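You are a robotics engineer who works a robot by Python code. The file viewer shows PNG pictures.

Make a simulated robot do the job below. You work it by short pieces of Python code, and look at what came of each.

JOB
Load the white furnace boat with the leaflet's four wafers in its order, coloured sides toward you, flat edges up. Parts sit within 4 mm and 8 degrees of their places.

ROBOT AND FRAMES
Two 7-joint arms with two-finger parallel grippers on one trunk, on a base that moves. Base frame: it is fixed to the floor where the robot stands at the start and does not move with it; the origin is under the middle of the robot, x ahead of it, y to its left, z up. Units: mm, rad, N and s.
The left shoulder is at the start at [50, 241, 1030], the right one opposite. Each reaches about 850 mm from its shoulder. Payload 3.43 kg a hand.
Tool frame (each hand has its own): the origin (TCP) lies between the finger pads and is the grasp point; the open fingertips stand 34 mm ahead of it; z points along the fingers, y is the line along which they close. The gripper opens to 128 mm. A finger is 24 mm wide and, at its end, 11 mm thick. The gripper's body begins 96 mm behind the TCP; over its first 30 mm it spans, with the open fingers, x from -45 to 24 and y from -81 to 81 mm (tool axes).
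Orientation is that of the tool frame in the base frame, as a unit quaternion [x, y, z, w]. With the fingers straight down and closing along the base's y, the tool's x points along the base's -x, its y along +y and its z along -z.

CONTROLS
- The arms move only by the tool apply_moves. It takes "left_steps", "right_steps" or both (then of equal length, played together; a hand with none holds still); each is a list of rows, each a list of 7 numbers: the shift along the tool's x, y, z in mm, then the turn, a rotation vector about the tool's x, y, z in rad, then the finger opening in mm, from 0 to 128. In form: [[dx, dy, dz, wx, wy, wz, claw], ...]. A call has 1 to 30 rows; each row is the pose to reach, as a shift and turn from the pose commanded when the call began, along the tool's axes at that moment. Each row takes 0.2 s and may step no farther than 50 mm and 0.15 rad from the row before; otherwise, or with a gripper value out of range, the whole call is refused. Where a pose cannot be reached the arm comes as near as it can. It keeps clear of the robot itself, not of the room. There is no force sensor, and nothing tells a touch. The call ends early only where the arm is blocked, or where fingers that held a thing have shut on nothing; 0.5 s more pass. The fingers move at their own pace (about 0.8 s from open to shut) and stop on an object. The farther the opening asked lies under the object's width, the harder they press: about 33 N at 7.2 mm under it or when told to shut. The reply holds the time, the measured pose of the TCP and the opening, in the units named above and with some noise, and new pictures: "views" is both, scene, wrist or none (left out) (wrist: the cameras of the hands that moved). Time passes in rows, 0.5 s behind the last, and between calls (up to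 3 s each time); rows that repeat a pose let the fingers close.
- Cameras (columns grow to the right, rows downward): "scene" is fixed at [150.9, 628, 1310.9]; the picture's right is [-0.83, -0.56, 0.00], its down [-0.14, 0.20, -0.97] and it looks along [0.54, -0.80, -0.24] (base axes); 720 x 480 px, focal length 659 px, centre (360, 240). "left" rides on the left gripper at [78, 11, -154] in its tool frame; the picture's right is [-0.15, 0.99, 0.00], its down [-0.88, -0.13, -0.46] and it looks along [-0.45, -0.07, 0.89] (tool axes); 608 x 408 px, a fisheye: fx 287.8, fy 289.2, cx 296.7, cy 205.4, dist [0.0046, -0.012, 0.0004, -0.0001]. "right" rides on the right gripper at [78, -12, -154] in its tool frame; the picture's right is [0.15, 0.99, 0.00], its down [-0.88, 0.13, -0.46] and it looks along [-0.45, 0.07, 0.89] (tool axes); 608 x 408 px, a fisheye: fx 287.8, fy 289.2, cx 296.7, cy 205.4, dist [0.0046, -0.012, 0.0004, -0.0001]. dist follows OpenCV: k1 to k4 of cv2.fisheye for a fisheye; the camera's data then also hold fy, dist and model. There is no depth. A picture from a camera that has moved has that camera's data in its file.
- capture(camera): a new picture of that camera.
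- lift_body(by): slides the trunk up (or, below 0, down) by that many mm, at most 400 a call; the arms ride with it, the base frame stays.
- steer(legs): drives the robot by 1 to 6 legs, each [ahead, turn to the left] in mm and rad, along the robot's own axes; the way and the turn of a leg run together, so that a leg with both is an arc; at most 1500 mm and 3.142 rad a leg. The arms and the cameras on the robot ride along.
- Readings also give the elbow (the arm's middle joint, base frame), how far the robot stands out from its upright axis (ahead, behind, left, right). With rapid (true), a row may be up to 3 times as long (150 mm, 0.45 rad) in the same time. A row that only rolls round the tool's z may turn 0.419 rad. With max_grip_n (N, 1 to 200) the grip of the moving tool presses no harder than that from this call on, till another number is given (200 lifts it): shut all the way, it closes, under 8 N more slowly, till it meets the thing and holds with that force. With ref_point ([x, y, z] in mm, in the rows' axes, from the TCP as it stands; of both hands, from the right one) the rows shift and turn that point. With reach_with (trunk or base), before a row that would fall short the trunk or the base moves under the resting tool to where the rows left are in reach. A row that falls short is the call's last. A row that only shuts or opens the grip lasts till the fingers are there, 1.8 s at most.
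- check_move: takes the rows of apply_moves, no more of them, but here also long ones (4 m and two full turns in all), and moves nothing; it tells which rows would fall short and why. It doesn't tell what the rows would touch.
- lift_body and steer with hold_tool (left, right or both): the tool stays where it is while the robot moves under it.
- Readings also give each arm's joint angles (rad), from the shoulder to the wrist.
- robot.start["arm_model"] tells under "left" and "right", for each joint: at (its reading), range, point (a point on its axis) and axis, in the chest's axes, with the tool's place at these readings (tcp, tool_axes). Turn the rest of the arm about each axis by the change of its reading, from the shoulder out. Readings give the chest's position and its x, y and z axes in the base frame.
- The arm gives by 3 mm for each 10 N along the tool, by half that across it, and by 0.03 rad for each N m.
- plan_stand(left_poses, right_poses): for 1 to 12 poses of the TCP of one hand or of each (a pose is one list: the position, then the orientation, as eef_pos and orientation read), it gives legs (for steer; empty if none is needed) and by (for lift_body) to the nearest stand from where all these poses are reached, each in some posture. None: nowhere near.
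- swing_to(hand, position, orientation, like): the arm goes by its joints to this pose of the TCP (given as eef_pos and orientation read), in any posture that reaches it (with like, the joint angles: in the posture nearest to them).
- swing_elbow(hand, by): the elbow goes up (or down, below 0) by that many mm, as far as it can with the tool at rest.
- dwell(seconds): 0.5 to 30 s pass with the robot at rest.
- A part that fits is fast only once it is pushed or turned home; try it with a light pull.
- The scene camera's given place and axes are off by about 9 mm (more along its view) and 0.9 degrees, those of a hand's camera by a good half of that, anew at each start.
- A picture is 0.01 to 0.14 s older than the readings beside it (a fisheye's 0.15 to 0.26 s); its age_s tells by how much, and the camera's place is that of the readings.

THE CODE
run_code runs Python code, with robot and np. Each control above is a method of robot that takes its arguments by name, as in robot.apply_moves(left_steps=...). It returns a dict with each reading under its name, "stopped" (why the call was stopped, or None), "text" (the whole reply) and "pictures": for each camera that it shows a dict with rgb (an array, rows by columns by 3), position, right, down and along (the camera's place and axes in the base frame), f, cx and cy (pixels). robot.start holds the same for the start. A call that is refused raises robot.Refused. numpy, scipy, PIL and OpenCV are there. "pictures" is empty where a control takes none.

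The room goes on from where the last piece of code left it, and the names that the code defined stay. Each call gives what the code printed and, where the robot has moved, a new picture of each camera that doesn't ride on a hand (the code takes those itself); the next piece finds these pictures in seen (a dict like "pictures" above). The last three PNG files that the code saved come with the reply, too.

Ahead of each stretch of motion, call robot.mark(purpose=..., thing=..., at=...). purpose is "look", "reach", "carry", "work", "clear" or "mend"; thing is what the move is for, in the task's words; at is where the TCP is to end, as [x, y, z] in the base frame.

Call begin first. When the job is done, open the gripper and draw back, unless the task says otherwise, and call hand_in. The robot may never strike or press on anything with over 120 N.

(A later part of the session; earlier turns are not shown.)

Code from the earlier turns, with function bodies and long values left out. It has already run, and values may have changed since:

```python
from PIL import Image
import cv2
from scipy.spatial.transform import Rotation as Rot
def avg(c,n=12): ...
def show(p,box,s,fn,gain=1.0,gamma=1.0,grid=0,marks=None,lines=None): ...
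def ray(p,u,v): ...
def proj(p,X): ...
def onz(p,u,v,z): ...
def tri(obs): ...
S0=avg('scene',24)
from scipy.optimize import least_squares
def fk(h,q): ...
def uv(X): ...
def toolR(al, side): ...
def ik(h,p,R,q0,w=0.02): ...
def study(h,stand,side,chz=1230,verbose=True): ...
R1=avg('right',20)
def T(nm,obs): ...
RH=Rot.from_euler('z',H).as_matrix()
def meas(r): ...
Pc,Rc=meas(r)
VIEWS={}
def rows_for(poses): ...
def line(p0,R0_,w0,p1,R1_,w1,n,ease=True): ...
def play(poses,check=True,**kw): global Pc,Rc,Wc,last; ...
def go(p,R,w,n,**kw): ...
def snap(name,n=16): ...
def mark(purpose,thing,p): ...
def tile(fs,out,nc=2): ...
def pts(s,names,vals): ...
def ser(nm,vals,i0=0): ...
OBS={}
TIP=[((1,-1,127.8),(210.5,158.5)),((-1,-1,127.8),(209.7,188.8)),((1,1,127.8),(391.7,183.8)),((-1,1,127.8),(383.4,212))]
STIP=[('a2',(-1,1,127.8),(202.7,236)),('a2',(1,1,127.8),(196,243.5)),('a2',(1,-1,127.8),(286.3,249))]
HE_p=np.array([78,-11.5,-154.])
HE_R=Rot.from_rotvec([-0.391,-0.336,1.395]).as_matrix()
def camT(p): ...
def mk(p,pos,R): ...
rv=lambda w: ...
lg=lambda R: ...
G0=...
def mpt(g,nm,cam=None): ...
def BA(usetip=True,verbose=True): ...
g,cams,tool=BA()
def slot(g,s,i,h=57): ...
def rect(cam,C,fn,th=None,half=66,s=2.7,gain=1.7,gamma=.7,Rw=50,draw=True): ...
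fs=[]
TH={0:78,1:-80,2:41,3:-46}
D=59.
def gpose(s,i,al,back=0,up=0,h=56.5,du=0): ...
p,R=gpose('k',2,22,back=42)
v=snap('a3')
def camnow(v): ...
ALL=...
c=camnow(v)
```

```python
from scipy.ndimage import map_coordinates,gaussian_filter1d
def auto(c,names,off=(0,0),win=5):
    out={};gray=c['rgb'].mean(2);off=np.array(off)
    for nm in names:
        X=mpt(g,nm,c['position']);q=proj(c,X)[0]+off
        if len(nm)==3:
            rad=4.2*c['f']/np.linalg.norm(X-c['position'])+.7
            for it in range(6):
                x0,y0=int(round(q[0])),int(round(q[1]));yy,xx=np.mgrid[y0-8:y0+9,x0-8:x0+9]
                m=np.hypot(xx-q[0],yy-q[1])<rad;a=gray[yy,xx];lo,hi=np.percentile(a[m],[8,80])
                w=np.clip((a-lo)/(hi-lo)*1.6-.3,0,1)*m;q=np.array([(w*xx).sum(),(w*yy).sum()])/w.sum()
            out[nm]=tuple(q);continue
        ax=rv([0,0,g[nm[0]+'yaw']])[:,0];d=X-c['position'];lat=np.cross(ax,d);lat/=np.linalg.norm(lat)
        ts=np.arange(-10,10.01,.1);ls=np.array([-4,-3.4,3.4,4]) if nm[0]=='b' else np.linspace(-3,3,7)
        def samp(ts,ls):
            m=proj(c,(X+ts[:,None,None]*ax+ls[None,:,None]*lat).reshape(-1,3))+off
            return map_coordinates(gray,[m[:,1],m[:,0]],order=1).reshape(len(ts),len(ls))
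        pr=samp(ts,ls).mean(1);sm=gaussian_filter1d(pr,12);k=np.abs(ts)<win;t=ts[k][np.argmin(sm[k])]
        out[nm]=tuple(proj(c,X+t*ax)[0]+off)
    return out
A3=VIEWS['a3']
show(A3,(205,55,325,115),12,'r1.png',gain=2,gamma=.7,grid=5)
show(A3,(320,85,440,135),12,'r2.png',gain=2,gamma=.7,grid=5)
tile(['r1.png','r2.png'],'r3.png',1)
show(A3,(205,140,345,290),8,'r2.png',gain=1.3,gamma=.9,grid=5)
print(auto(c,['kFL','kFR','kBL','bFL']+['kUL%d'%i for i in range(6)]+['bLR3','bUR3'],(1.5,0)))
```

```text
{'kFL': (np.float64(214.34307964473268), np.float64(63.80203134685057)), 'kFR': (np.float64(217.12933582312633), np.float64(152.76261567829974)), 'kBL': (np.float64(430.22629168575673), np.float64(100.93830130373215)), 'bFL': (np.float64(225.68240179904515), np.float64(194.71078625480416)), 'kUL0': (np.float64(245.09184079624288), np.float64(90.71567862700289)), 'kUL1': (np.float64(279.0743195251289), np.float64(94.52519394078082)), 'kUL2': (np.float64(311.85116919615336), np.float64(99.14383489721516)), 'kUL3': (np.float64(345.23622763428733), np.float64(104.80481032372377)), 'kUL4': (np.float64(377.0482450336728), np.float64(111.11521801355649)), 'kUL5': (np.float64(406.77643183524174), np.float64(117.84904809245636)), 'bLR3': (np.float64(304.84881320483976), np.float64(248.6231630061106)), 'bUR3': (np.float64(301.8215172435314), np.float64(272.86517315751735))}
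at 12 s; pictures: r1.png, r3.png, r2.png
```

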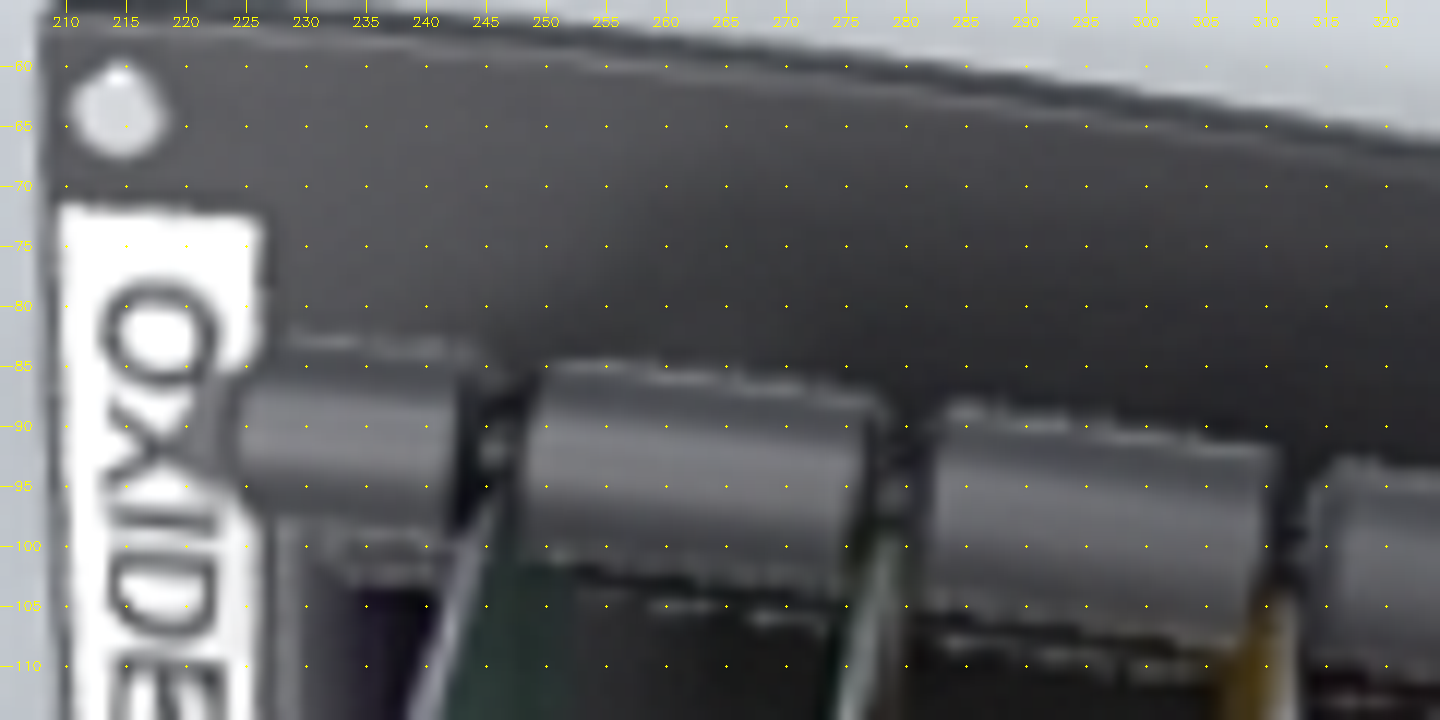

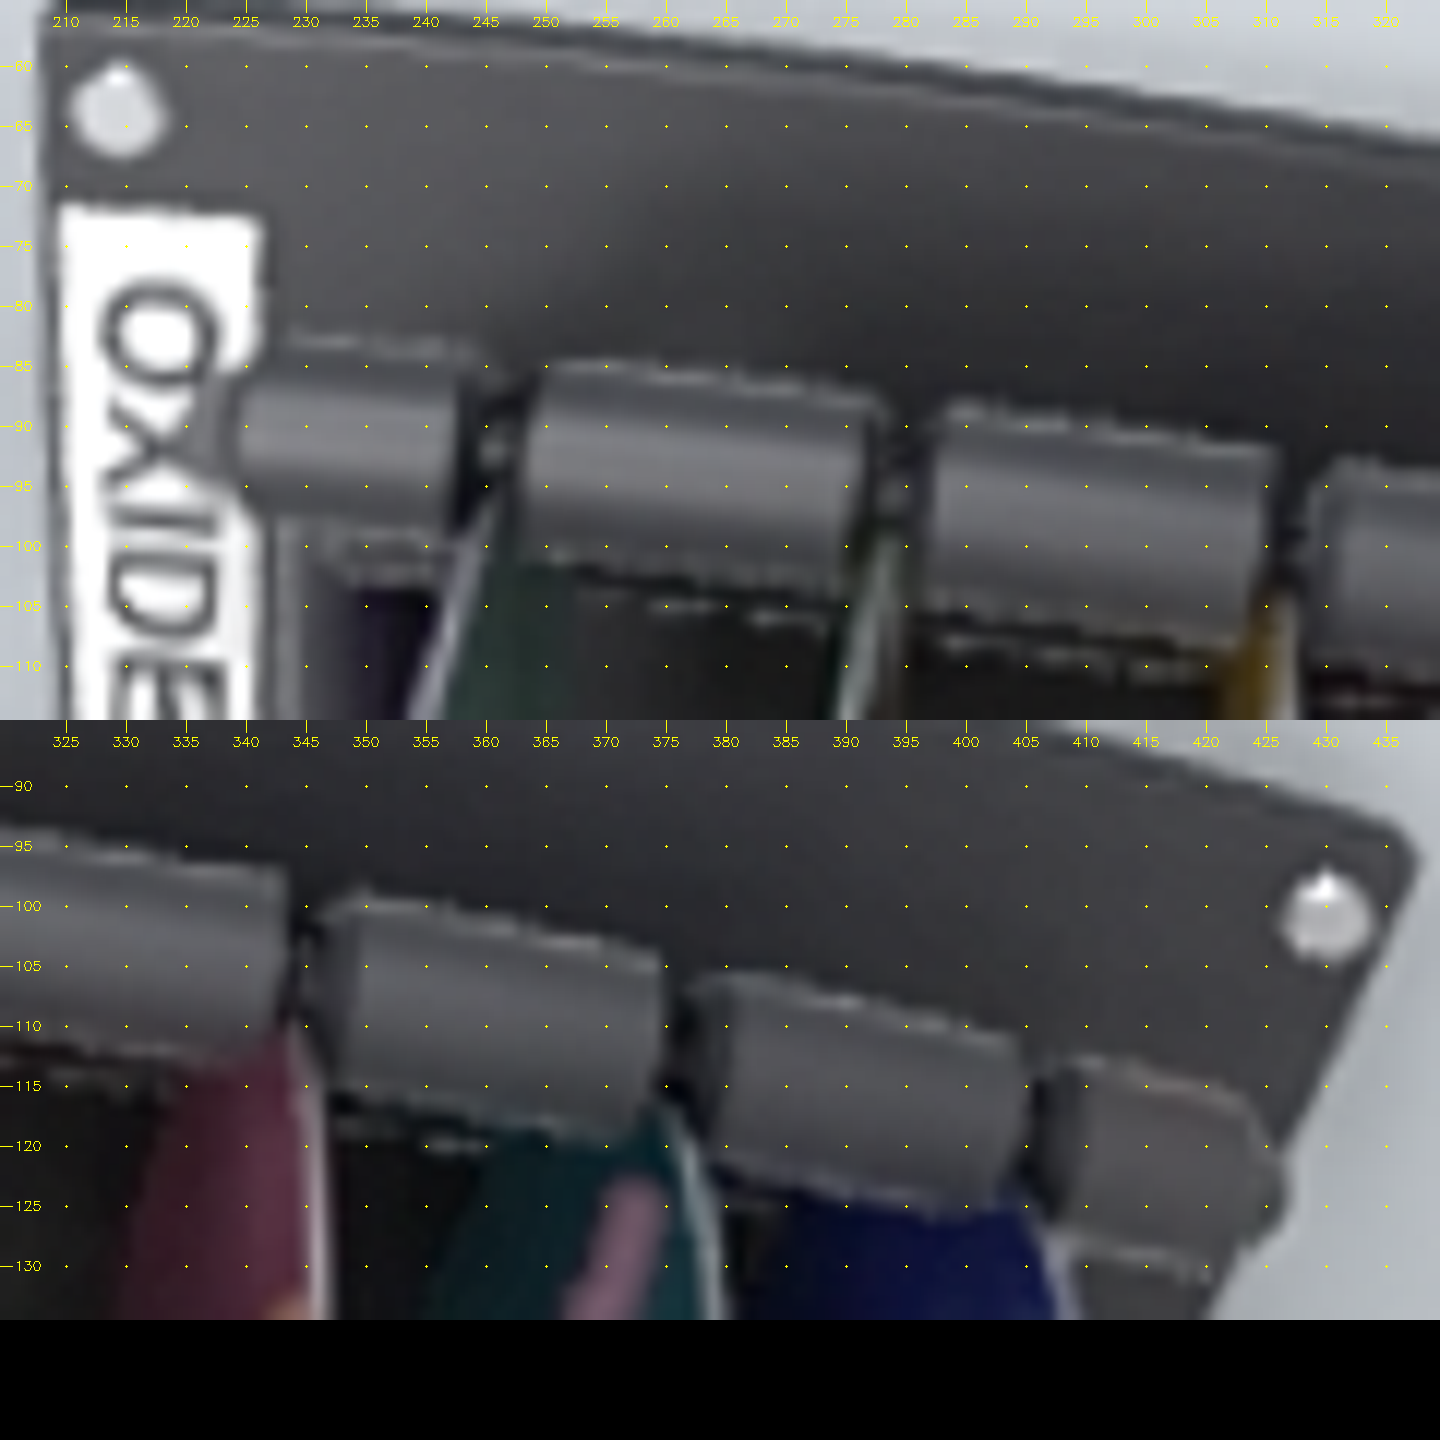

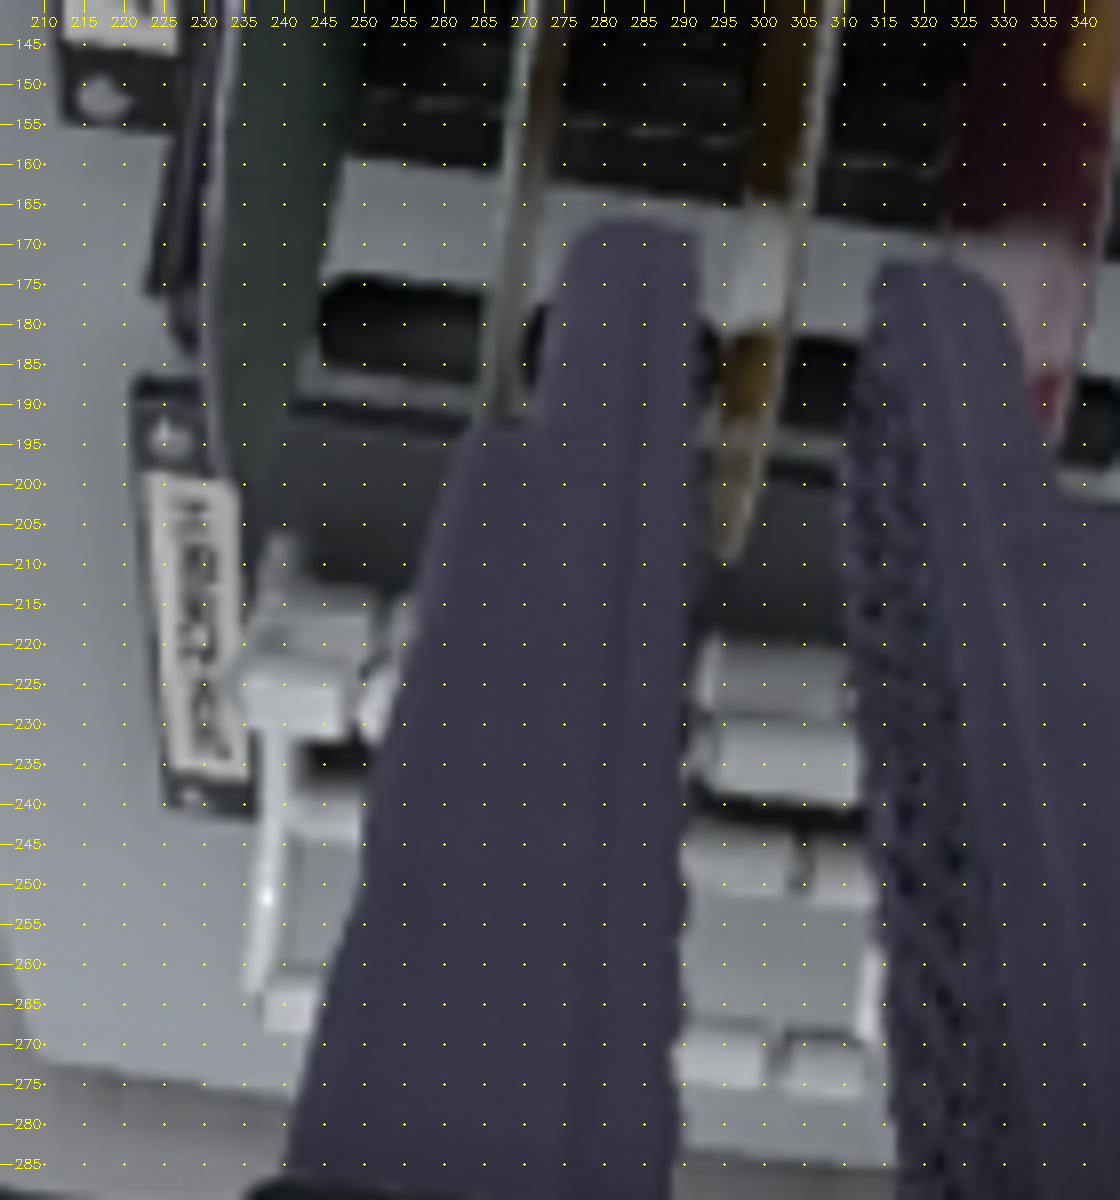

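```python
OBS['a3']={'kFL':(214.4,63.8),'kFR':(217.3,152),'kBL':(430,101),'bFL':(225.6,194.3),'bFR':(228.4,239.3),'bUL0':(248.6,227.5),'bLR3':(304.6,248.5),'bUR3':(301.7,272.8),'bLL0':(252.3,218),**ser('kUL',[(245.5,91),(279.3,95),(312.8,99.6),(346.3,105.2),(377.6,111.5),(407.8,118.5)])}
TIP+=[((1,-1,14.1),(292.3,168.8)),((1,1,14.1),(314,172)),((-1,1,14.1),(309.2,202))]
g,cams,tool=BA()
def offs():
    for n in tool:
        if 'cmd' in VIEWS[n]:
            P_,R_=VIEWS[n]['cmd'];print(n,'fit-cmd',(tool[n][0]-P_).round(1),lg(tool[n][1]@R_.T).round(1),' meas-cmd',(VIEWS[n]['meas'][0]-P_).round(1),lg(VIEWS[n]['meas'][1]@R_.T).round(1))
offs()
print([(proj(cams['T'],[t[0]*g['tw'],t[1]*t[2]/2,g['tz']])[0]-q).round(1) for t,q in TIP])
P_,R_=tool['a3'];print('gold centre in tool',R_.T@(slot(g,'k',2,56.5)-P_))
def circ(C,r=50,R=np.eye(3)):
    t=np.linspace(0,2*np.pi,73);return C+np.c_[0*t,r*np.sin(t),r*np.cos(t)]@R.T
show(A3,(220,80,390,225),8,'r1.png',gain=1.6,gamma=.75,lines=[proj(cams['a3'],circ(slot(g,'k',i,56.5))) for i in range(5)])
```

```text
HE [-0.9 -3.2  5.4 -1.1 -0.1  0.8] sd [0.4 0.4 0.8 1.6 1.8 2.1] S [  1.2  -8.2   0.8  18.6   7.5 -14.4]
ku 658.3±0.4, kv -346.4±0.6, kyaw 1.8±2.6, bu 665.2±0.6, bv -536.0±1.1, byaw -0.3±2.8, z 856.7±1.3, pitch 27.8±0.1, kf 41.8±0.3, kb 180.0±0.9, kw 56.3±0.3, bf 41.7±0.3, bb 125.3±0.6, bw 56.7±0.3, uw 52.7±0.2, uh 46.7±0.3, lw 31.0±0.3, lh 14.1±0.3, tw 11.4±0.1, tz 33.8±0.7, rr 5.4±0.3
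{'prior': 0.83, 'pa00': 1.22, 'pa1': 0.75, 'pa2': 0.73, 'pa3': 1.18, 'a00': 0.76, 'a1': 0.77, 'a2': 0.8, 'S': 0.91, 'a3': 1.02, 'tip': 0.88, 'stip': 1.23}
a1 fit-cmd [-0.3 -0.  -0.4] [-1.6 -3.  -1.9]  meas-cmd [-1.3 -0.4 -0.8] [-2.5 -3.1 -3.4]
a2 fit-cmd [-0.1 -0.5 -0.1] [0.3 0.2 2.6]  meas-cmd [-0.4 -0.2  0.7] [1.9 1.5 4. ]
a3 fit-cmd [-1.7  0.2  0.6] [-3.7  0.5 -1.6]  meas-cmd [-0.3 -0.6  0.7] [-2.8  0.7 -2.1]
[array([0.2, 0. ]), array([0.1, 0.1]), array([0.1, 0. ]), array([-0. , -0.1]), array([0.8, 0.1]), array([-0.2, -0.2]), array([-0.9, -0.2])]
gold centre in tool [  0.591   2.631 104.232]
at 12 s; pictures: r1.png
```

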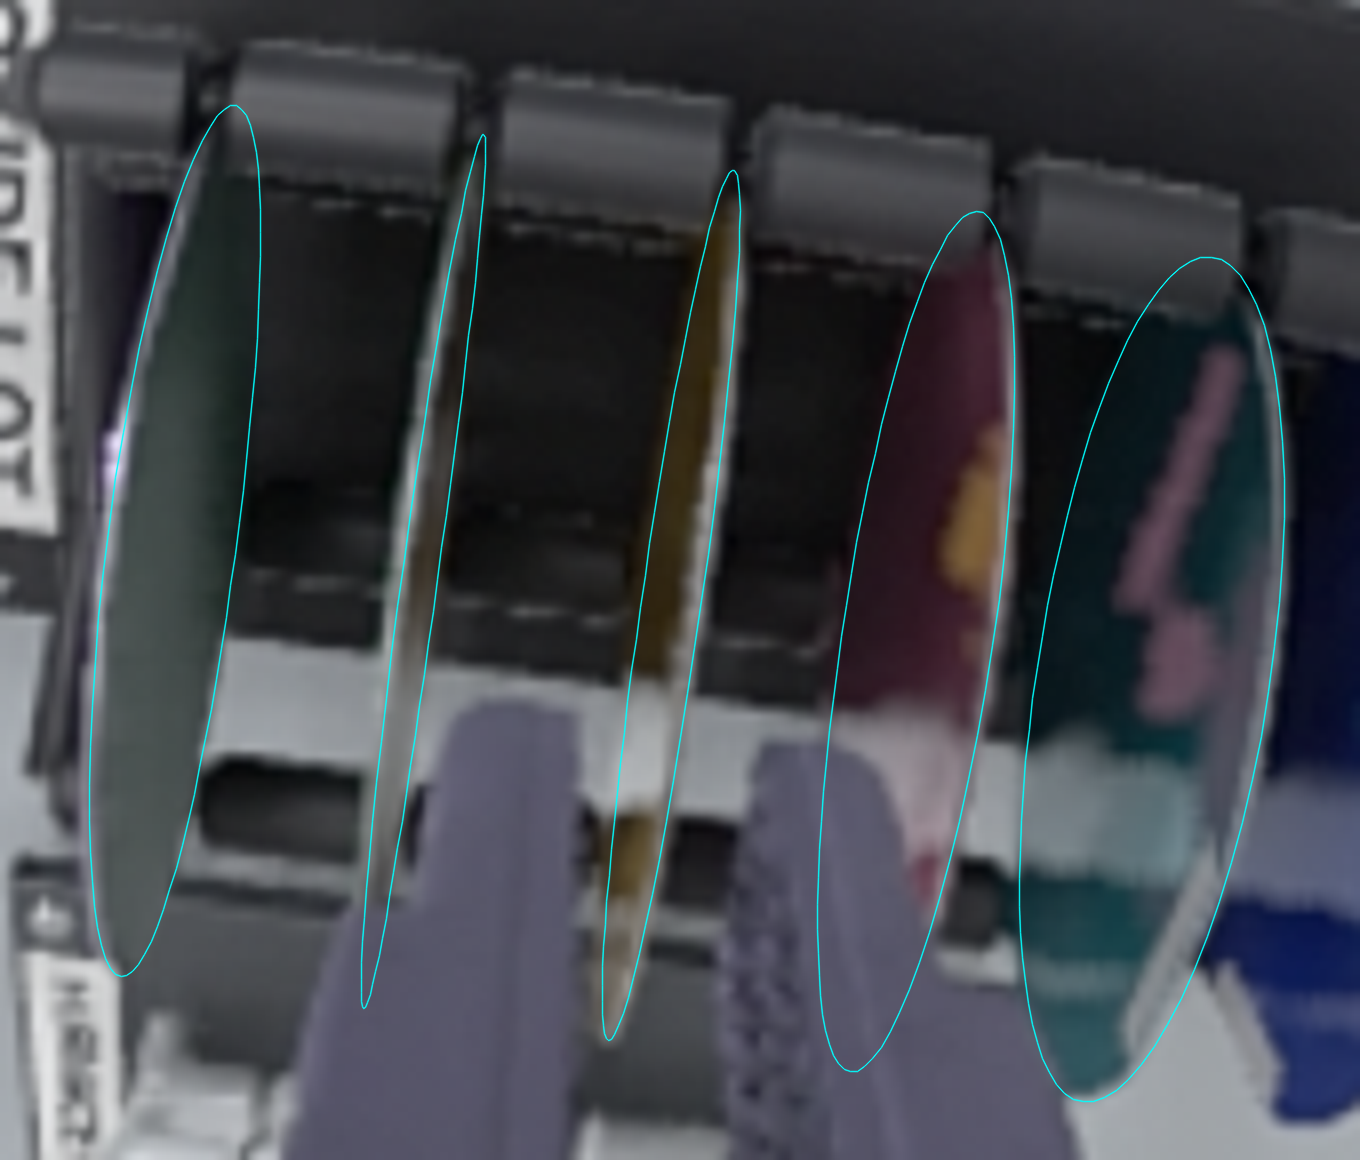

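```python
p,R=gpose('k',2,22,du=1.2,h=57)
go(p,R,14,4);v=snap('a4');c=camnow(v)
def register(name,names,off=(0,0),verbose=True):
    global g,cams,tool
    v=VIEWS[name];c=camnow(v)
    o=auto(c,names,off);d=np.median([np.array(o[k])-proj(c,mpt(g,k,c['position']))[0] for k in o],0)
    OBS[name]=auto(c,names,d,win=3)
    g,cams,tool=BA(verbose=verbose)
    c=cams[name];print('res',{k:tuple((np.array(q)-proj(c,mpt(g,k,c['position']))[0]).round(1).tolist()) for k,q in OBS[name].items()})
    P_,R_=v['cmd'];print('fit-cmd',(tool[name][0]-P_).round(1),lg(tool[name][1]@R_.T).round(1))
show(v,(150,50,490,290),4.4,'r1.png',gain=1.5,gamma=.75,grid=10,marks=proj(c,np.array([mpt(g,k,c['position']) for k in ALL])))
register('a4',['kFL','kBL']+['kUL%d'%i for i in range(6)])
P_,R_=tool['a4'];print('gold centre in tool',R_.T@(slot(g,'k',2,57)-P_))
```

```text
stop None P [ 715.9 -323.1  967.4] dP [ 0.7  1.1 -1. ] dR(mrad) [-0.6 -2.5 -0.6] w 14.1 elb [ 570. -466. 1315.] q [2.042, 0.527, -2.222, 1.812, -1.417, 1.459, -0.443] chest 1199.3
HE [-1.  -3.   4.8 -0.4  1.1  2.1] sd [0.4 0.4 0.9 1.6 1.7 2.1] S [  0.7  -4.1   1.7  19.1   6.9 -15.9]
ku 658.5±0.3, kv -347.3±0.6, kyaw -0.1±2.6, bu 665.0±0.6, bv -538.0±1.0, byaw -1.6±2.8, z 854.6±1.2, pitch 27.9±0.1, kf 42.0±0.3, kb 181.1±0.8, kw 56.8±0.3, bf 41.9±0.3, bb 125.9±0.6, bw 56.9±0.3, uw 52.9±0.2, uh 47.1±0.3, lw 31.1±0.3, lh 14.4±0.3, tw 11.4±0.1, tz 33.6±0.7, rr 5.3±0.3
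{'prior': 0.81, 'pa00': 1.32, 'pa1': 0.71, 'pa2': 1.02, 'pa3': 0.95, 'pa4': 1.53, 'a00': 0.74, 'a1': 0.75, 'a2': 0.82, 'S': 0.94, 'a3': 1.12, 'a4': 1.43, 'tip': 0.94, 'stip': 1.53}
res {'kFL': (1.2, -1.0), 'kBL': (0.1, -0.1), 'kUL0': (0.7, 0.3), 'kUL1': (0.2, 0.2), 'kUL2': (-0.2, 0.1), 'kUL3': (-0.3, 0.1), 'kUL4': (-0.3, 0.0), 'kUL5': (-0.8, -0.2)}
fit-cmd [0.6 2.1 1. ] [-0.5 -1.1 -0.5]
gold centre in tool [-1.634 -1.496 63.068]
at 13 s; pictures: scene, r1.png
```

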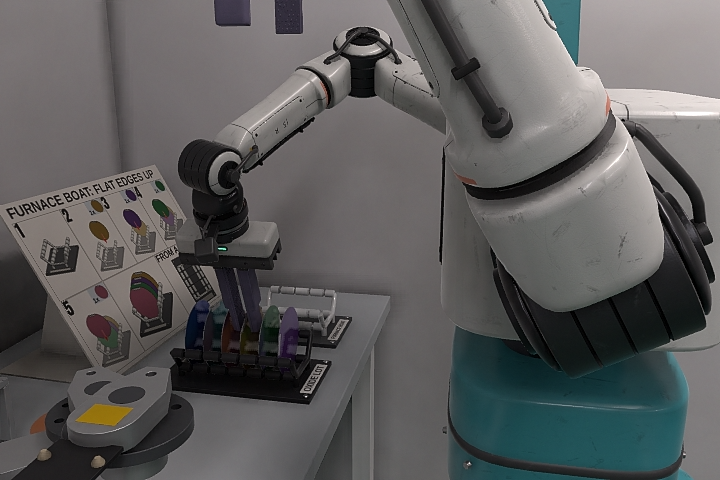

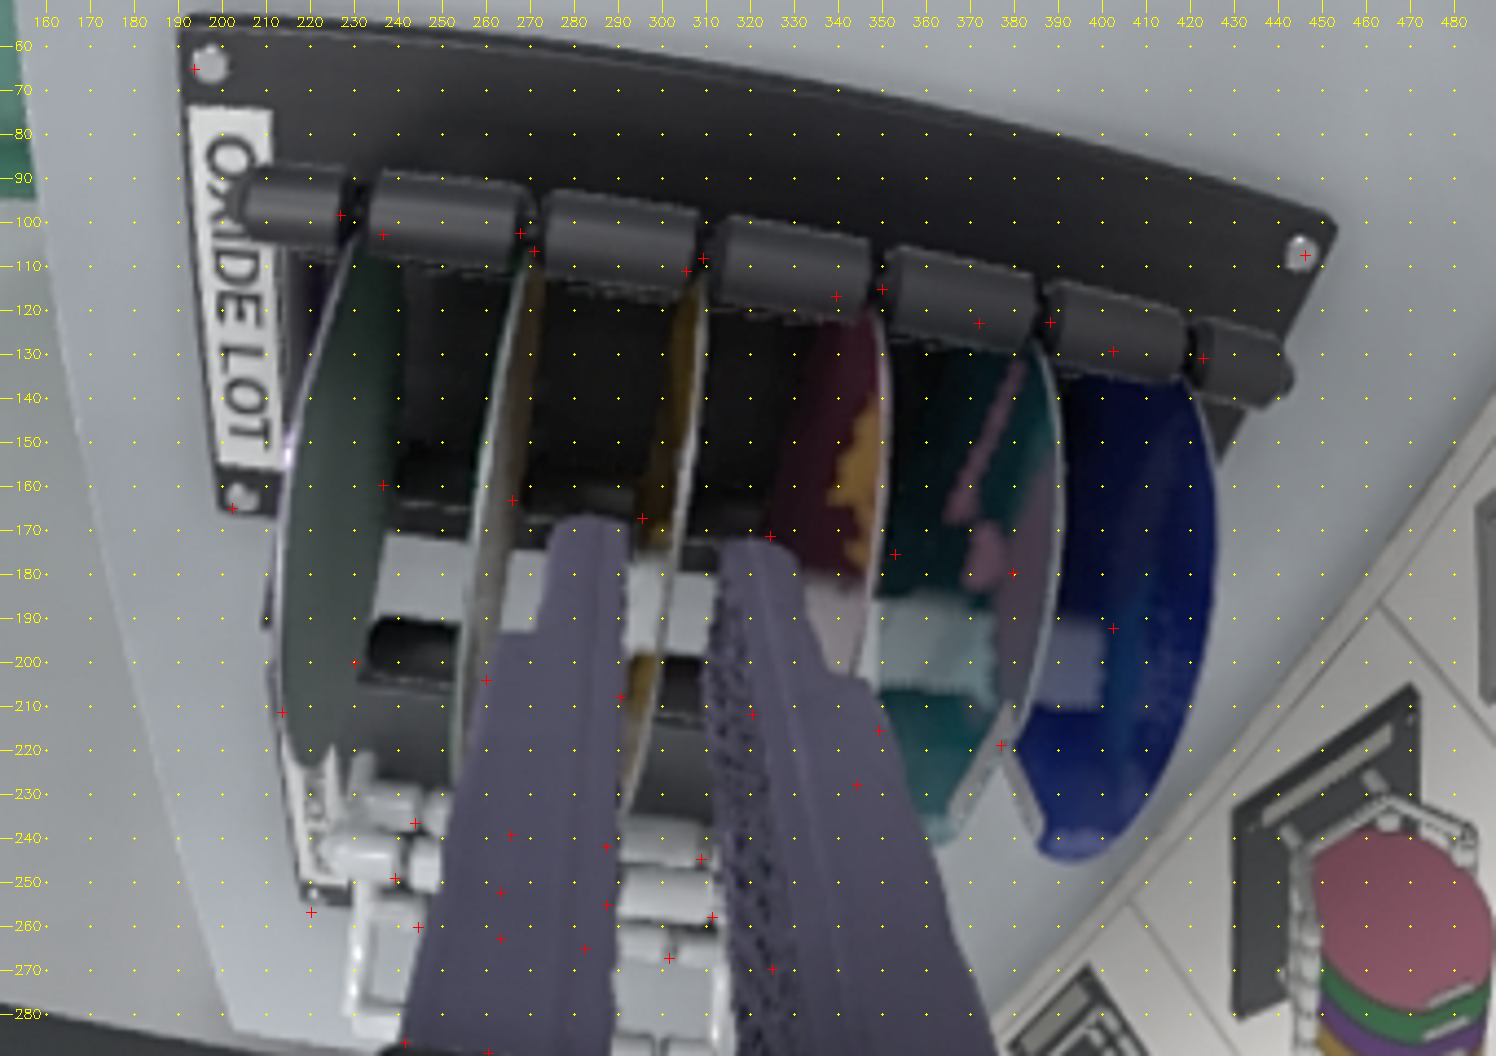

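```python
import inspect
G0.update(df=0,dfy=0,dcx=0,dcy=0,dk=0,sdf=0,dw=0)
XLAST={}
def BA(verbose=True,fixpitch=False):
    names=[k for k in OBS if k!='S'];gk=list(G0)
    def unpack(x):
        g={k:G0[k]+x[12+i] for i,k in enumerate(gk)};o=12+len(gk)
        hp=HE_p+x[:3];hR=rv(x[3:6])@HE_R;sp,sR=camT(S0)
        cams={'S':mk(S0,sp+x[6:9],rv(x[9:12])@sR),'T':mk(R1,hp,hR)};tool={}
        for i,n in enumerate(names):
            P_,R_=VIEWS[n]['meas'];d=x[o+6*i:o+6*i+6];P_=P_+d[:3];R_=rv(d[3:])@R_;tool[n]=(P_,R_)
            cams[n]=mk(VIEWS[n],P_+R_@hp,R_@hR)
        for n,c in cams.items():
            if n=='S': c['f']*=1+g['sdf']/1000
            else:
                c['f']*=1+g['df']/1000;c['fy']*=1+(g['df']+g['dfy'])/1000;c['cx']+=g['dcx'];c['cy']+=g['dcy'];c['dist']=c['dist']+np.array([g['dk']/1000,0,0,0])
        return g,cams,tool
    CT={n:camT(VIEWS[n]) for n in names}
    def f(x,det=False):
        g,cams,tool=unpack(x);res={}
        res['prior']=np.r_[x[:3]/3,x[3:6]/6,x[6:9]/10,x[9:12]/12,(g['tw']-12)/.7,(g['tz']-34)/.7,(g['rr']-6)/.3,g['df']/15,g['dfy']/4,g['dcx']/2,g['dcy']/2,g['dk']/10,g['sdf']/10,g['dw']/.5,(g['pitch']-28)/(.02 if fixpitch else 5)]
        for n in names:
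            P_,R_=tool[n];Pm,Rm=VIEWS[n]['meas'];cp,cR=CT[n]
            res['p'+n]=np.r_[(P_-Pm)/.7,lg(R_@Rm.T)/2,(P_+R_@HE_p-cp)/.7,lg(R_@HE_R@cR.T)/2]*(.5 if n=='a00' else 1)
        for n,ob in OBS.items():
            X=np.array([mpt(g,k,cams[n]['position']) for k in ob])
            res[n]=((proj(cams[n],X)-np.array(list(ob.values())))/.35).ravel()
        tp=lambda t:np.array([t[0]*g['tw'],t[1]*(t[2]+g['dw'])/2,g['tz']])
        res['tip']=np.ravel([(proj(cams['T'],tp(t))[0]-q)/.4 for t,q in TIP])
        res['stip']=np.ravel([(proj(cams['S'],tool[n][0]+tool[n][1]@tp(t))[0]-q)/.8 for n,t,q in STIP])
        return res if det else np.concatenate(list(res.values()))
    x0=np.zeros(12+len(gk)+6*len(names))
    if 'x' in XLAST: k=min(len(x0),len(XLAST['x']));x0[:k]=XLAST['x'][:k]
    s=least_squares(f,x0,max_nfev=20,method='trf',x_scale='jac',ftol=1e-5)
    s=least_squares(f,s.x,loss='soft_l1',f_scale=1.5,ftol=1e-5,max_nfev=15);XLAST['x']=s.x
    g,cams,tool=unpack(s.x);sd=np.sqrt(np.diag(np.linalg.inv(s.jac.T@s.jac)))
    if verbose:
        print('HE',s.x[:6].round(1),'sd',sd[:6].round(1),'S',s.x[6:12].round(1),'cost',round(s.cost,1))
        print(', '.join('%s %.1f±%.1f'%(k,g[k],sd[12+i]) for i,k in enumerate(gk)))
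        print({k:round(float(np.sqrt(np.mean(v**2))),2) for k,v in f(s.x,True).items()})
    return g,cams,tool
def camnow(v):
    P_,R_=v['meas'];T_=cams['T'];q=mk(T_,P_+R_@T_['position'],R_@np.c_[T_['right'],T_['down'],T_['along']]);q['rgb']=v['rgb'];return q
OBS['a4'].update({'kFR':(204.4,162.6),'bUL0':(241.2,245.6),'bLR3':(302,263.6),'bFR':(221.4,253)})
g,cams,tool=BA();offs()
P_,R_=tool['a4'];print('gold centre in tool',R_.T@(slot(g,'k',2,57)-P_))
print([(proj(cams['T'],[t[0]*g['tw'],t[1]*t[2]/2,g['tz']])[0]-q).round(1) for t,q in TIP])
A4=VIEWS['a4']
def tcirc(cz,cx=0,y=0):
    t=np.linspace(0,2*np.pi,73);return np.c_[cx+50*np.sin(t),0*t+y,cz+50*np.cos(t)]
show(A4,(230,85,360,275),7,'r1.png',gain=1.6,gamma=.75,grid=10,lines=[proj(cams['T'],tcirc(65))],marks=proj(cams['a4'],np.array([mpt(g,k,c['position']) for k in ALL])))
```

```text
HE [ 1.1 -3.2  2.4 -0.4 -1.2  1. ] sd [0.6 0.5 1.2 4.  4.3 2.7] S [ -0.3  -0.8   2.2  18.6   7.8 -14.8] cost 102.1
ku 658.5±0.4, kv -347.6±0.8, kyaw 1.0±2.6, bu 665.4±0.7, bv -538.5±1.4, byaw -1.6±2.9, z 854.5±1.4, pitch 28.0±0.1, kf 41.9±0.3, kb 181.6±1.0, kw 56.8±0.4, bf 41.9±0.4, bb 125.8±0.8, bw 56.9±0.4, uw 52.9±0.3, uh 47.0±0.4, lw 31.0±0.3, lh 14.2±0.3, tw 11.5±0.1, tz 33.8±0.7, rr 5.9±0.3, df 8.7±4.1, dfy 0.2±2.0, dcx 0.1±1.3, dcy -0.5±1.3, dk -8.1±5.7, sdf 4.2±7.6, dw 1.1±0.4
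{'prior': 0.76, 'pa00': 0.7, 'pa1': 0.53, 'pa2': 0.84, 'pa3': 0.96, 'pa4': 2.01, 'a00': 0.73, 'a1': 0.77, 'a2': 0.81, 'S': 0.91, 'a3': 1.13, 'a4': 0.92, 'tip': 0.41, 'stip': 0.92}
a1 fit-cmd [-0.8 -0.  -0.4] [-1.4 -2.1 -2.8]  meas-cmd [-1.3 -0.4 -0.8] [-2.5 -3.1 -3.4]
a2 fit-cmd [ 0.2 -0.7 -0.6] [ 1.3 -0.7  2.4]  meas-cmd [-0.4 -0.2  0.7] [1.9 1.5 4. ]
a3 fit-cmd [-1.3 -0.7 -0.5] [-2.1 -0.4 -1.5]  meas-cmd [-0.3 -0.6  0.7] [-2.8  0.7 -2.1]
a4 fit-cmd [0.7 2.3 1.8] [-6.2 -0.5  0.2]  meas-cmd [ 0.7  1.1 -1. ] [-0.6 -2.5 -0.6]
gold centre in tool [-1.316 -1.444 64.054]
[array([0.9, 0.1]), array([0.8, 0.2]), array([-0.7, -0.1]), array([-0.9, -0.2]), array([0.8, 0.1]), array([-0.4, -0.2]), array([-1.1, -0.2])]
at 13 s; pictures: r1.png
```

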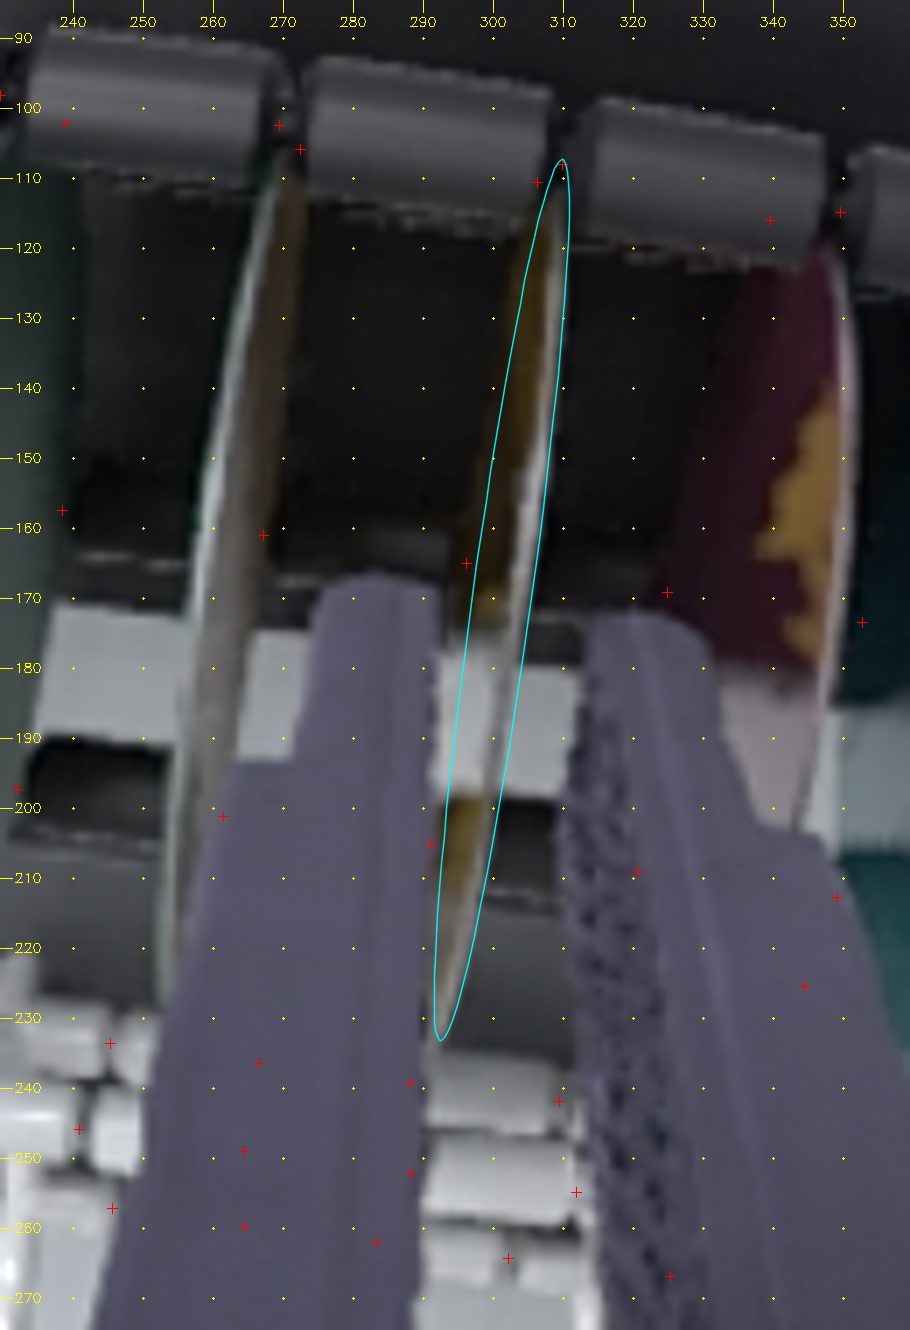

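```python
v=snap('a4b');c=camnow(v)
nm=['kFL','kBL','kFR']+['kUL%d'%i for i in range(6)]+['bLR3']
o1=auto(c,nm);o0=auto(camnow(A4),nm)
print({k:(np.array(o1[k])-o0[k]).round(1).tolist() for k in nm})
print(camT(v)[0],camT(A4)[0],v['age_s'])
```

```text
{'kFL': [-0.0, -0.0], 'kBL': [-0.0, -0.0], 'kFR': [-0.0, -0.0], 'kUL0': [0.0, 0.0], 'kUL1': [0.0, 0.0], 'kUL2': [0.0, 0.0], 'kUL3': [0.0, 0.0], 'kUL4': [0.0, 0.0], 'kUL5': [0.0, 0.0], 'bLR3': [0.0, 0.0]}
[ 703.883 -193.756 1082.3  ] [ 703.883 -193.756 1082.3  ] 0.242
at 13 s; pictures: none, as the robot has not moved
```

```python
del VIEWS['a4b']
p=Pc+np.array([-1.2,0,0])
play([(p,Rc,14),(p,Rc,0)],max_grip_n=20);v=snap('a5');c=camnow(v)
o1=auto(c,nm[:-1],(1,0))
print({k:(np.array(o1[k])-o0[k]).round(1).tolist() for k in o1})
show(v,(180,50,470,290),5,'r1.png',gain=1.6,gamma=.75,grid=10,lines=[proj(cams['T'],tcirc(63))],marks=list(o1.values()))
print(last['time'])
```

```text
stop None P [ 714.1 -323.8  969.9] dP [0.2 0.5 1.5] dR(mrad) [-1.5 -1.2 -2.5] w 0.3 elb [ 570. -466. 1315.] q [2.046, 0.531, -2.222, 1.817, -1.417, 1.461, -0.442] chest 1199.3
{'kFL': [-1.0, -0.1], 'kBL': [3.3, 0.5], 'kFR': [-0.4, 0.2], 'kUL0': [-0.1, -2.7], 'kUL1': [0.7, -2.7], 'kUL2': [2.4, -2.5], 'kUL3': [2.8, -2.4], 'kUL4': [3.4, -2.1], 'kUL5': [4.4, -1.8]}
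13.9
at 14 s; pictures: scene, r1.png
```

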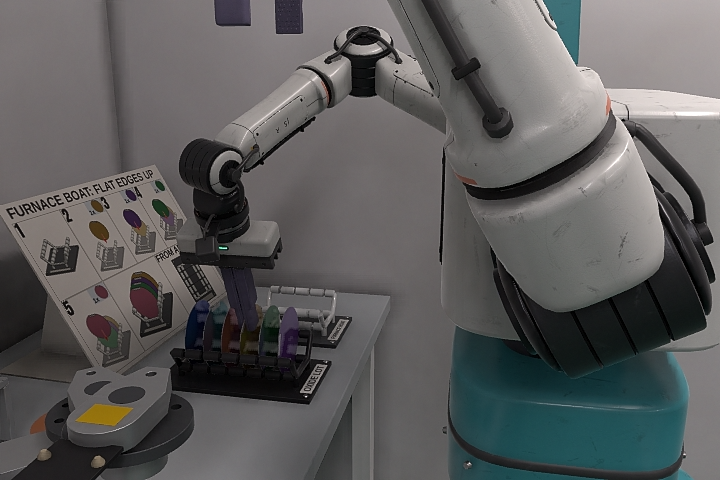

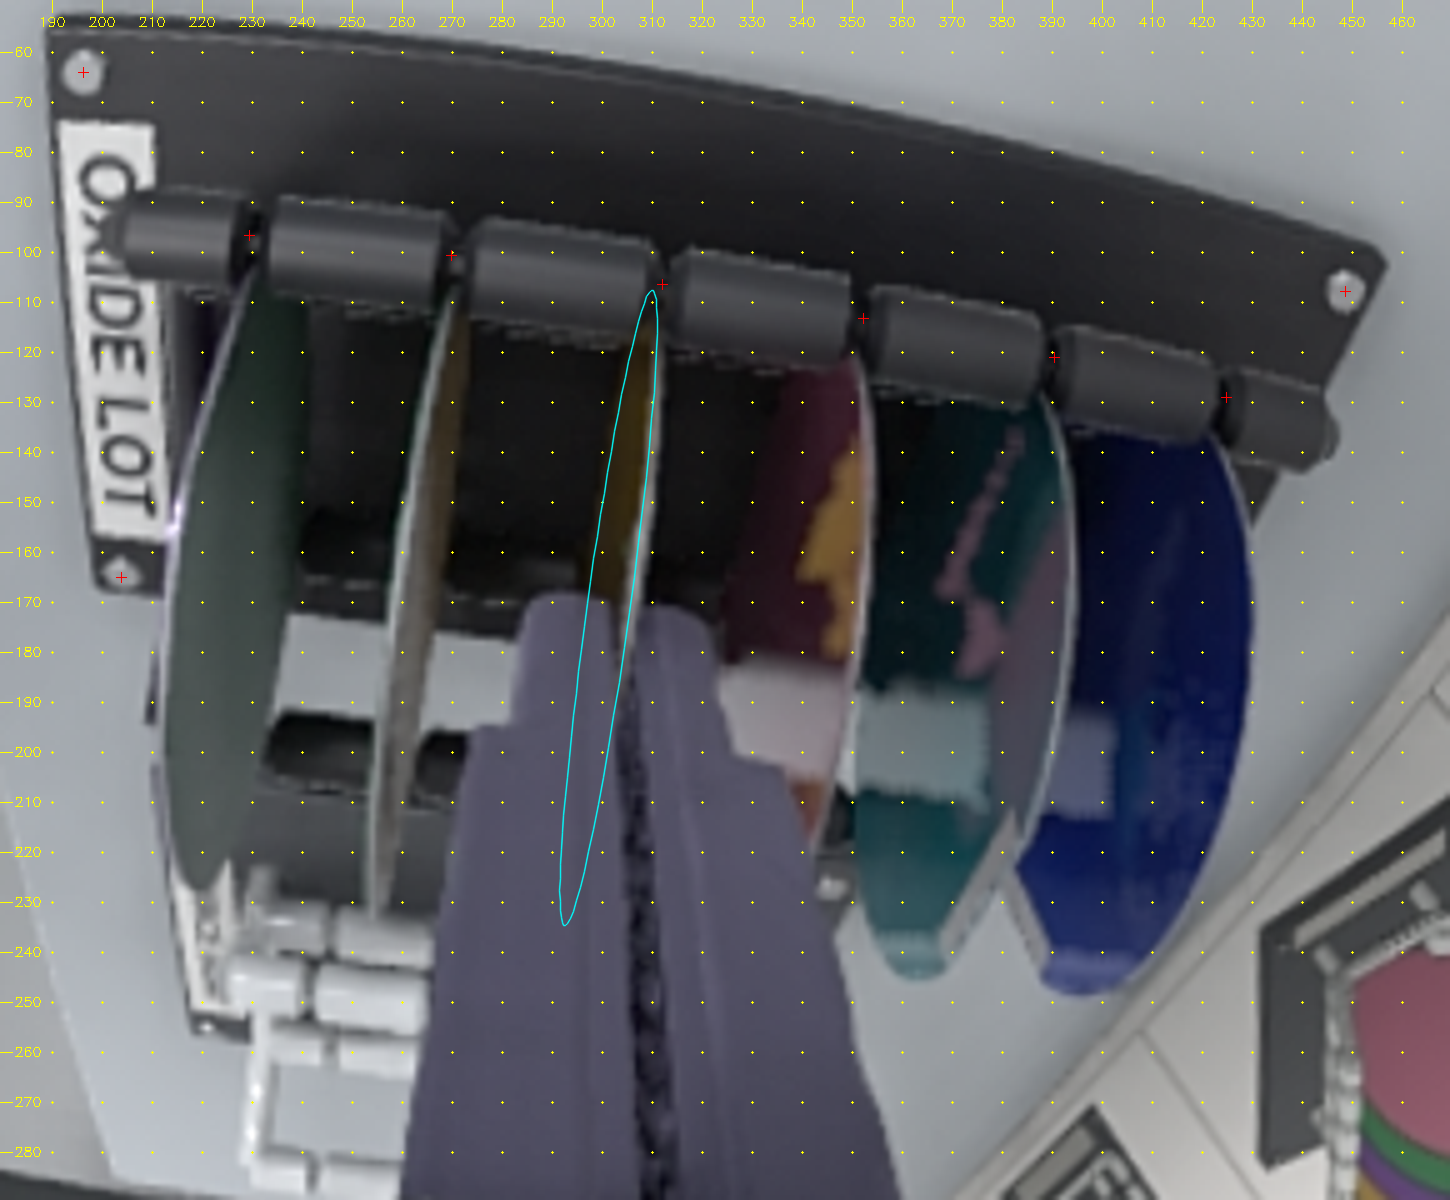

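```python
print({k:v['age_s'] for k,v in VIEWS.items()})
seq=['a0','a1','a2','a3','a4'];fr=[.084,.084,.12,.203]
for a,b,f_ in zip(seq,seq[1:],fr):
    (p0,r0),(p1,r1)=VIEWS[a]['cmd'],VIEWS[b]['cmd'];VIEWS[b]['step']=f_*np.r_[p1-p0,lg(r1@r0.T)]
def posemean(v):
    Pm,Rm=v['meas'];cp,cR=camT(v);R2_=cR@HE_R.T;Rr=rv(lg(R2_@Rm.T)/2)@Rm
    return (Pm+cp-Rr@HE_p)/2,Rr
def BA(verbose=True,fixpitch=True,free=1.0):
    names=[k for k in OBS if k!='S'];gk=list(G0);PM={n:posemean(VIEWS[n]) for n in names};W={}
    for n in names:
        d=VIEWS[n].get('step',np.zeros(6));C=np.diag([.55**2]*3+[1.6**2]*3)*(4 if n=='a00' else 1)+.4**2*np.outer(d,d);W[n]=np.linalg.inv(np.linalg.cholesky(C))
    sp,sR=camT(S0)
    def unpack(x):
        g={k:G0[k]+x[12+i] for i,k in enumerate(gk)};o=12+len(gk)
        hp=HE_p+x[:3];hR=rv(x[3:6])@HE_R
        cams={'S':mk(S0,sp+x[6:9],rv(x[9:12])@sR),'T':mk(R1,hp,hR)};tool={}
        for i,n in enumerate(names):
            P_,R_=PM[n];d=x[o+6*i:o+6*i+6];P_=P_+d[:3];R_=rv(d[3:])@R_;tool[n]=(P_,R_)
            cams[n]=mk(VIEWS[n],P_+R_@hp,R_@hR)
        for n,c in cams.items():
            if n=='S': c['f']*=1+g['sdf']/1000
            else:
                c['f']*=1+g['df']/1000;c['fy']*=1+(g['df']+g['dfy'])/1000;c['cx']+=g['dcx'];c['cy']+=g['dcy'];c['dist']=c['dist']+np.array([g['dk']/1000,0,0,0])
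        return g,cams,tool
    def f(x,det=False):
        g,cams,tool=unpack(x);res={};o=12+len(gk)
        res['prior']=np.r_[x[:3]/3,x[3:6]/6,x[6:9]/10,x[9:12]/12,(g['tw']-12)/.7,(g['tz']-34)/.7,(g['rr']-6)/.3,np.array([g['df']/8,g['dfy']/2,g['dcx']/1,g['dcy']/1,g['dk']/5,g['sdf']/8])/free,g['dw']/1,(g['pitch']-28)/(.05 if fixpitch else 5)]
        for i,n in enumerate(names): res['p'+n]=W[n]@x[o+6*i:o+6*i+6]
        M={k:mpt(g,k) for k in USED}
        for n,ob in OBS.items():
            X=np.array([M[k] for k in ob]);d=cams[n]['position']-X;d[:,0]=0
            X=X+0.8*g['rr']*d/np.linalg.norm(d,axis=1)[:,None]*np.array([len(k)==4 for k in ob])[:,None]
            res[n]=((proj(cams[n],X)-np.array(list(ob.values())))/.35).ravel()
        tp=lambda t:np.array([t[0]*g['tw'],t[1]*(t[2]+g['dw'])/2,g['tz']])
        res['tip']=((proj(cams['T'],np.array([tp(t) for t,q in TIP]))-np.array([q for t,q in TIP]))/.4).ravel()
        res['stip']=np.ravel([(proj(cams['S'],tool[n][0]+tool[n][1]@tp(t))[0]-q)/.8 for n,t,q in STIP])
        return res if det else np.concatenate(list(res.values()))
    USED={k for ob in OBS.values() for k in ob}
    x0=np.zeros(12+len(gk)+6*len(names))
    if 'x' in XLAST: k=12+len(gk);x0[:k]=XLAST['x'][:k]
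    s=least_squares(f,x0,max_nfev=10,method='trf',x_scale='jac',ftol=1e-4)
    s=least_squares(f,s.x,loss='soft_l1',f_scale=1.5,ftol=1e-4,max_nfev=10);XLAST['x']=s.x
    g,cams,tool=unpack(s.x);sd=np.sqrt(np.diag(np.linalg.inv(s.jac.T@s.jac)))
    if verbose:
        print('HE',s.x[:6].round(1),'sd',sd[:6].round(1),'S',s.x[6:12].round(1),'cost',round(s.cost,1))
        print(', '.join('%s %.1f±%.1f'%(k,g[k],sd[12+i]) for i,k in enumerate(gk)))
        print({k:round(float(np.sqrt(np.mean(v**2))),2) for k,v in f(s.x,True).items()})
    return g,cams,tool
OBS['a5']={'kFL':o1['kFL'],'kBL':o1['kBL'],'kFR':(203.8,164.6),'bFR':(221.2,255.3),'bUL0':(241.3,248),'bBL':(346,227),'bLR0':(245.6,259.3),'bLL0':(245.6,235.5),'bUR0':(242.8,284.5),**ser('kUL',[(229.7,98.3),(270.9,102.6),(312.2,108.3),(352.3,115.2),(390.4,123),(424.8,131.2)])}
OBS['a4'].update(ser('kUL',[(230,97.6),(270.3,102),(310.3,107.3),(349.7,114.2),(387,121.8),(420.8,129.8)]))
g,cams,tool=BA(fixpitch=False);offs()
g,cams,tool=BA()
P_,R_=tool['a5'];print('gold centre in tool',R_.T@(slot(g,'k',2,57)-P_))
```

```text
{'a0': 0.248, 'a1': 0.218, 'a2': 0.229, 'a00': 0.22, 'a3': 0.22, 'a4': 0.242, 'a5': 0.23}
HE [ 0.2 -3.7  4.7 -2.6 -2.6 -0.3] sd [0.5 0.5 1.1 3.  3.2 2.4] S [  2.4  -5.2   1.7  17.6   7.2 -15.4] cost 77.7
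ku 658.6±0.4, kv -345.9±0.7, kyaw 0.5±2.6, bu 665.5±0.6, bv -535.6±1.3, byaw -2.8±2.9, z 858.5±1.3, pitch 27.8±0.1, kf 41.7±0.3, kb 181.1±0.9, kw 56.6±0.3, bf 41.7±0.3, bb 125.5±0.7, bw 56.7±0.4, uw 52.6±0.3, uh 46.7±0.3, lw 30.9±0.3, lh 14.2±0.3, tw 11.5±0.1, tz 33.8±0.7, rr 5.8±0.3, df 0.1±3.4, dfy -0.2±1.5, dcx -0.0±0.9, dcy -0.3±0.9, dk -3.1±4.1, sdf 4.2±6.8, dw 0.9±0.4
{'prior': 0.7, 'pa00': 0.32, 'pa1': 0.46, 'pa2': 0.42, 'pa3': 0.63, 'pa4': 0.95, 'pa5': 0.53, 'a00': 0.72, 'a1': 0.81, 'a2': 0.78, 'S': 0.89, 'a3': 1.06, 'a4': 0.53, 'a5': 0.57, 'tip': 0.43, 'stip': 0.77}
a1 fit-cmd [-0.2  0.  -0.3] [-1.2 -3.4 -3.9]  meas-cmd [-1.3 -0.4 -0.8] [-2.5 -3.1 -3.4]
a2 fit-cmd [ 0.3 -0.6  0.3] [ 1.5  0.2 -0.4]  meas-cmd [-0.4 -0.2  0.7] [1.9 1.5 4. ]
a3 fit-cmd [-1.5 -0.1  2.7] [ 1.9 -0.2 -2.7]  meas-cmd [-0.3 -0.6  0.7] [-2.8  0.7 -2.1]
a4 fit-cmd [0.3 3.2 5.7] [-3.2 -1.  -0.3]  meas-cmd [ 0.7  1.1 -1. ] [-0.6 -2.5 -0.6]
a5 fit-cmd [0.5 1.  1.1] [-2.6 -1.8 -1.1]  meas-cmd [0.2 0.5 1.5] [-1.5 -1.2 -2.5]
HE [ 0.  -3.6  4.7 -2.5 -2.   0.1] sd [0.5 0.5 1.1 3.  3.1 2.4] S [  1.6  -3.    2.6  17.8   7.2 -15.9] cost 78.4
ku 658.4±0.3, kv -346.2±0.6, kyaw 0.1±2.5, bu 665.3±0.6, bv -536.6±1.0, byaw -3.4±2.9, z 857.6±1.1, pitch 28.0±0.0, kf 41.9±0.3, kb 181.9±0.5, kw 56.8±0.2, bf 41.9±0.3, bb 126.1±0.5, bw 56.9±0.3, uw 52.8±0.2, uh 46.9±0.3, lw 31.1±0.3, lh 14.3±0.3, tw 11.5±0.1, tz 33.8±0.7, rr 5.8±0.3, df -1.6±3.0, dfy -0.2±1.5, dcx -0.0±0.9, dcy -0.3±0.9, dk -2.9±4.1, sdf 2.8±6.5, dw 1.0±0.4
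{'prior': 0.72, 'pa00': 0.4, 'pa1': 0.34, 'pa2': 0.53, 'pa3': 0.65, 'pa4': 0.93, 'pa5': 0.63, 'a00': 0.74, 'a1': 0.81, 'a2': 0.79, 'S': 0.88, 'a3': 1.04, 'a4': 0.54, 'a5': 0.57, 'tip': 0.41, 'stip': 0.83}
gold centre in tool [-0.707 -0.253 59.312]
at 14 s; pictures: none, as the robot has not moved
```

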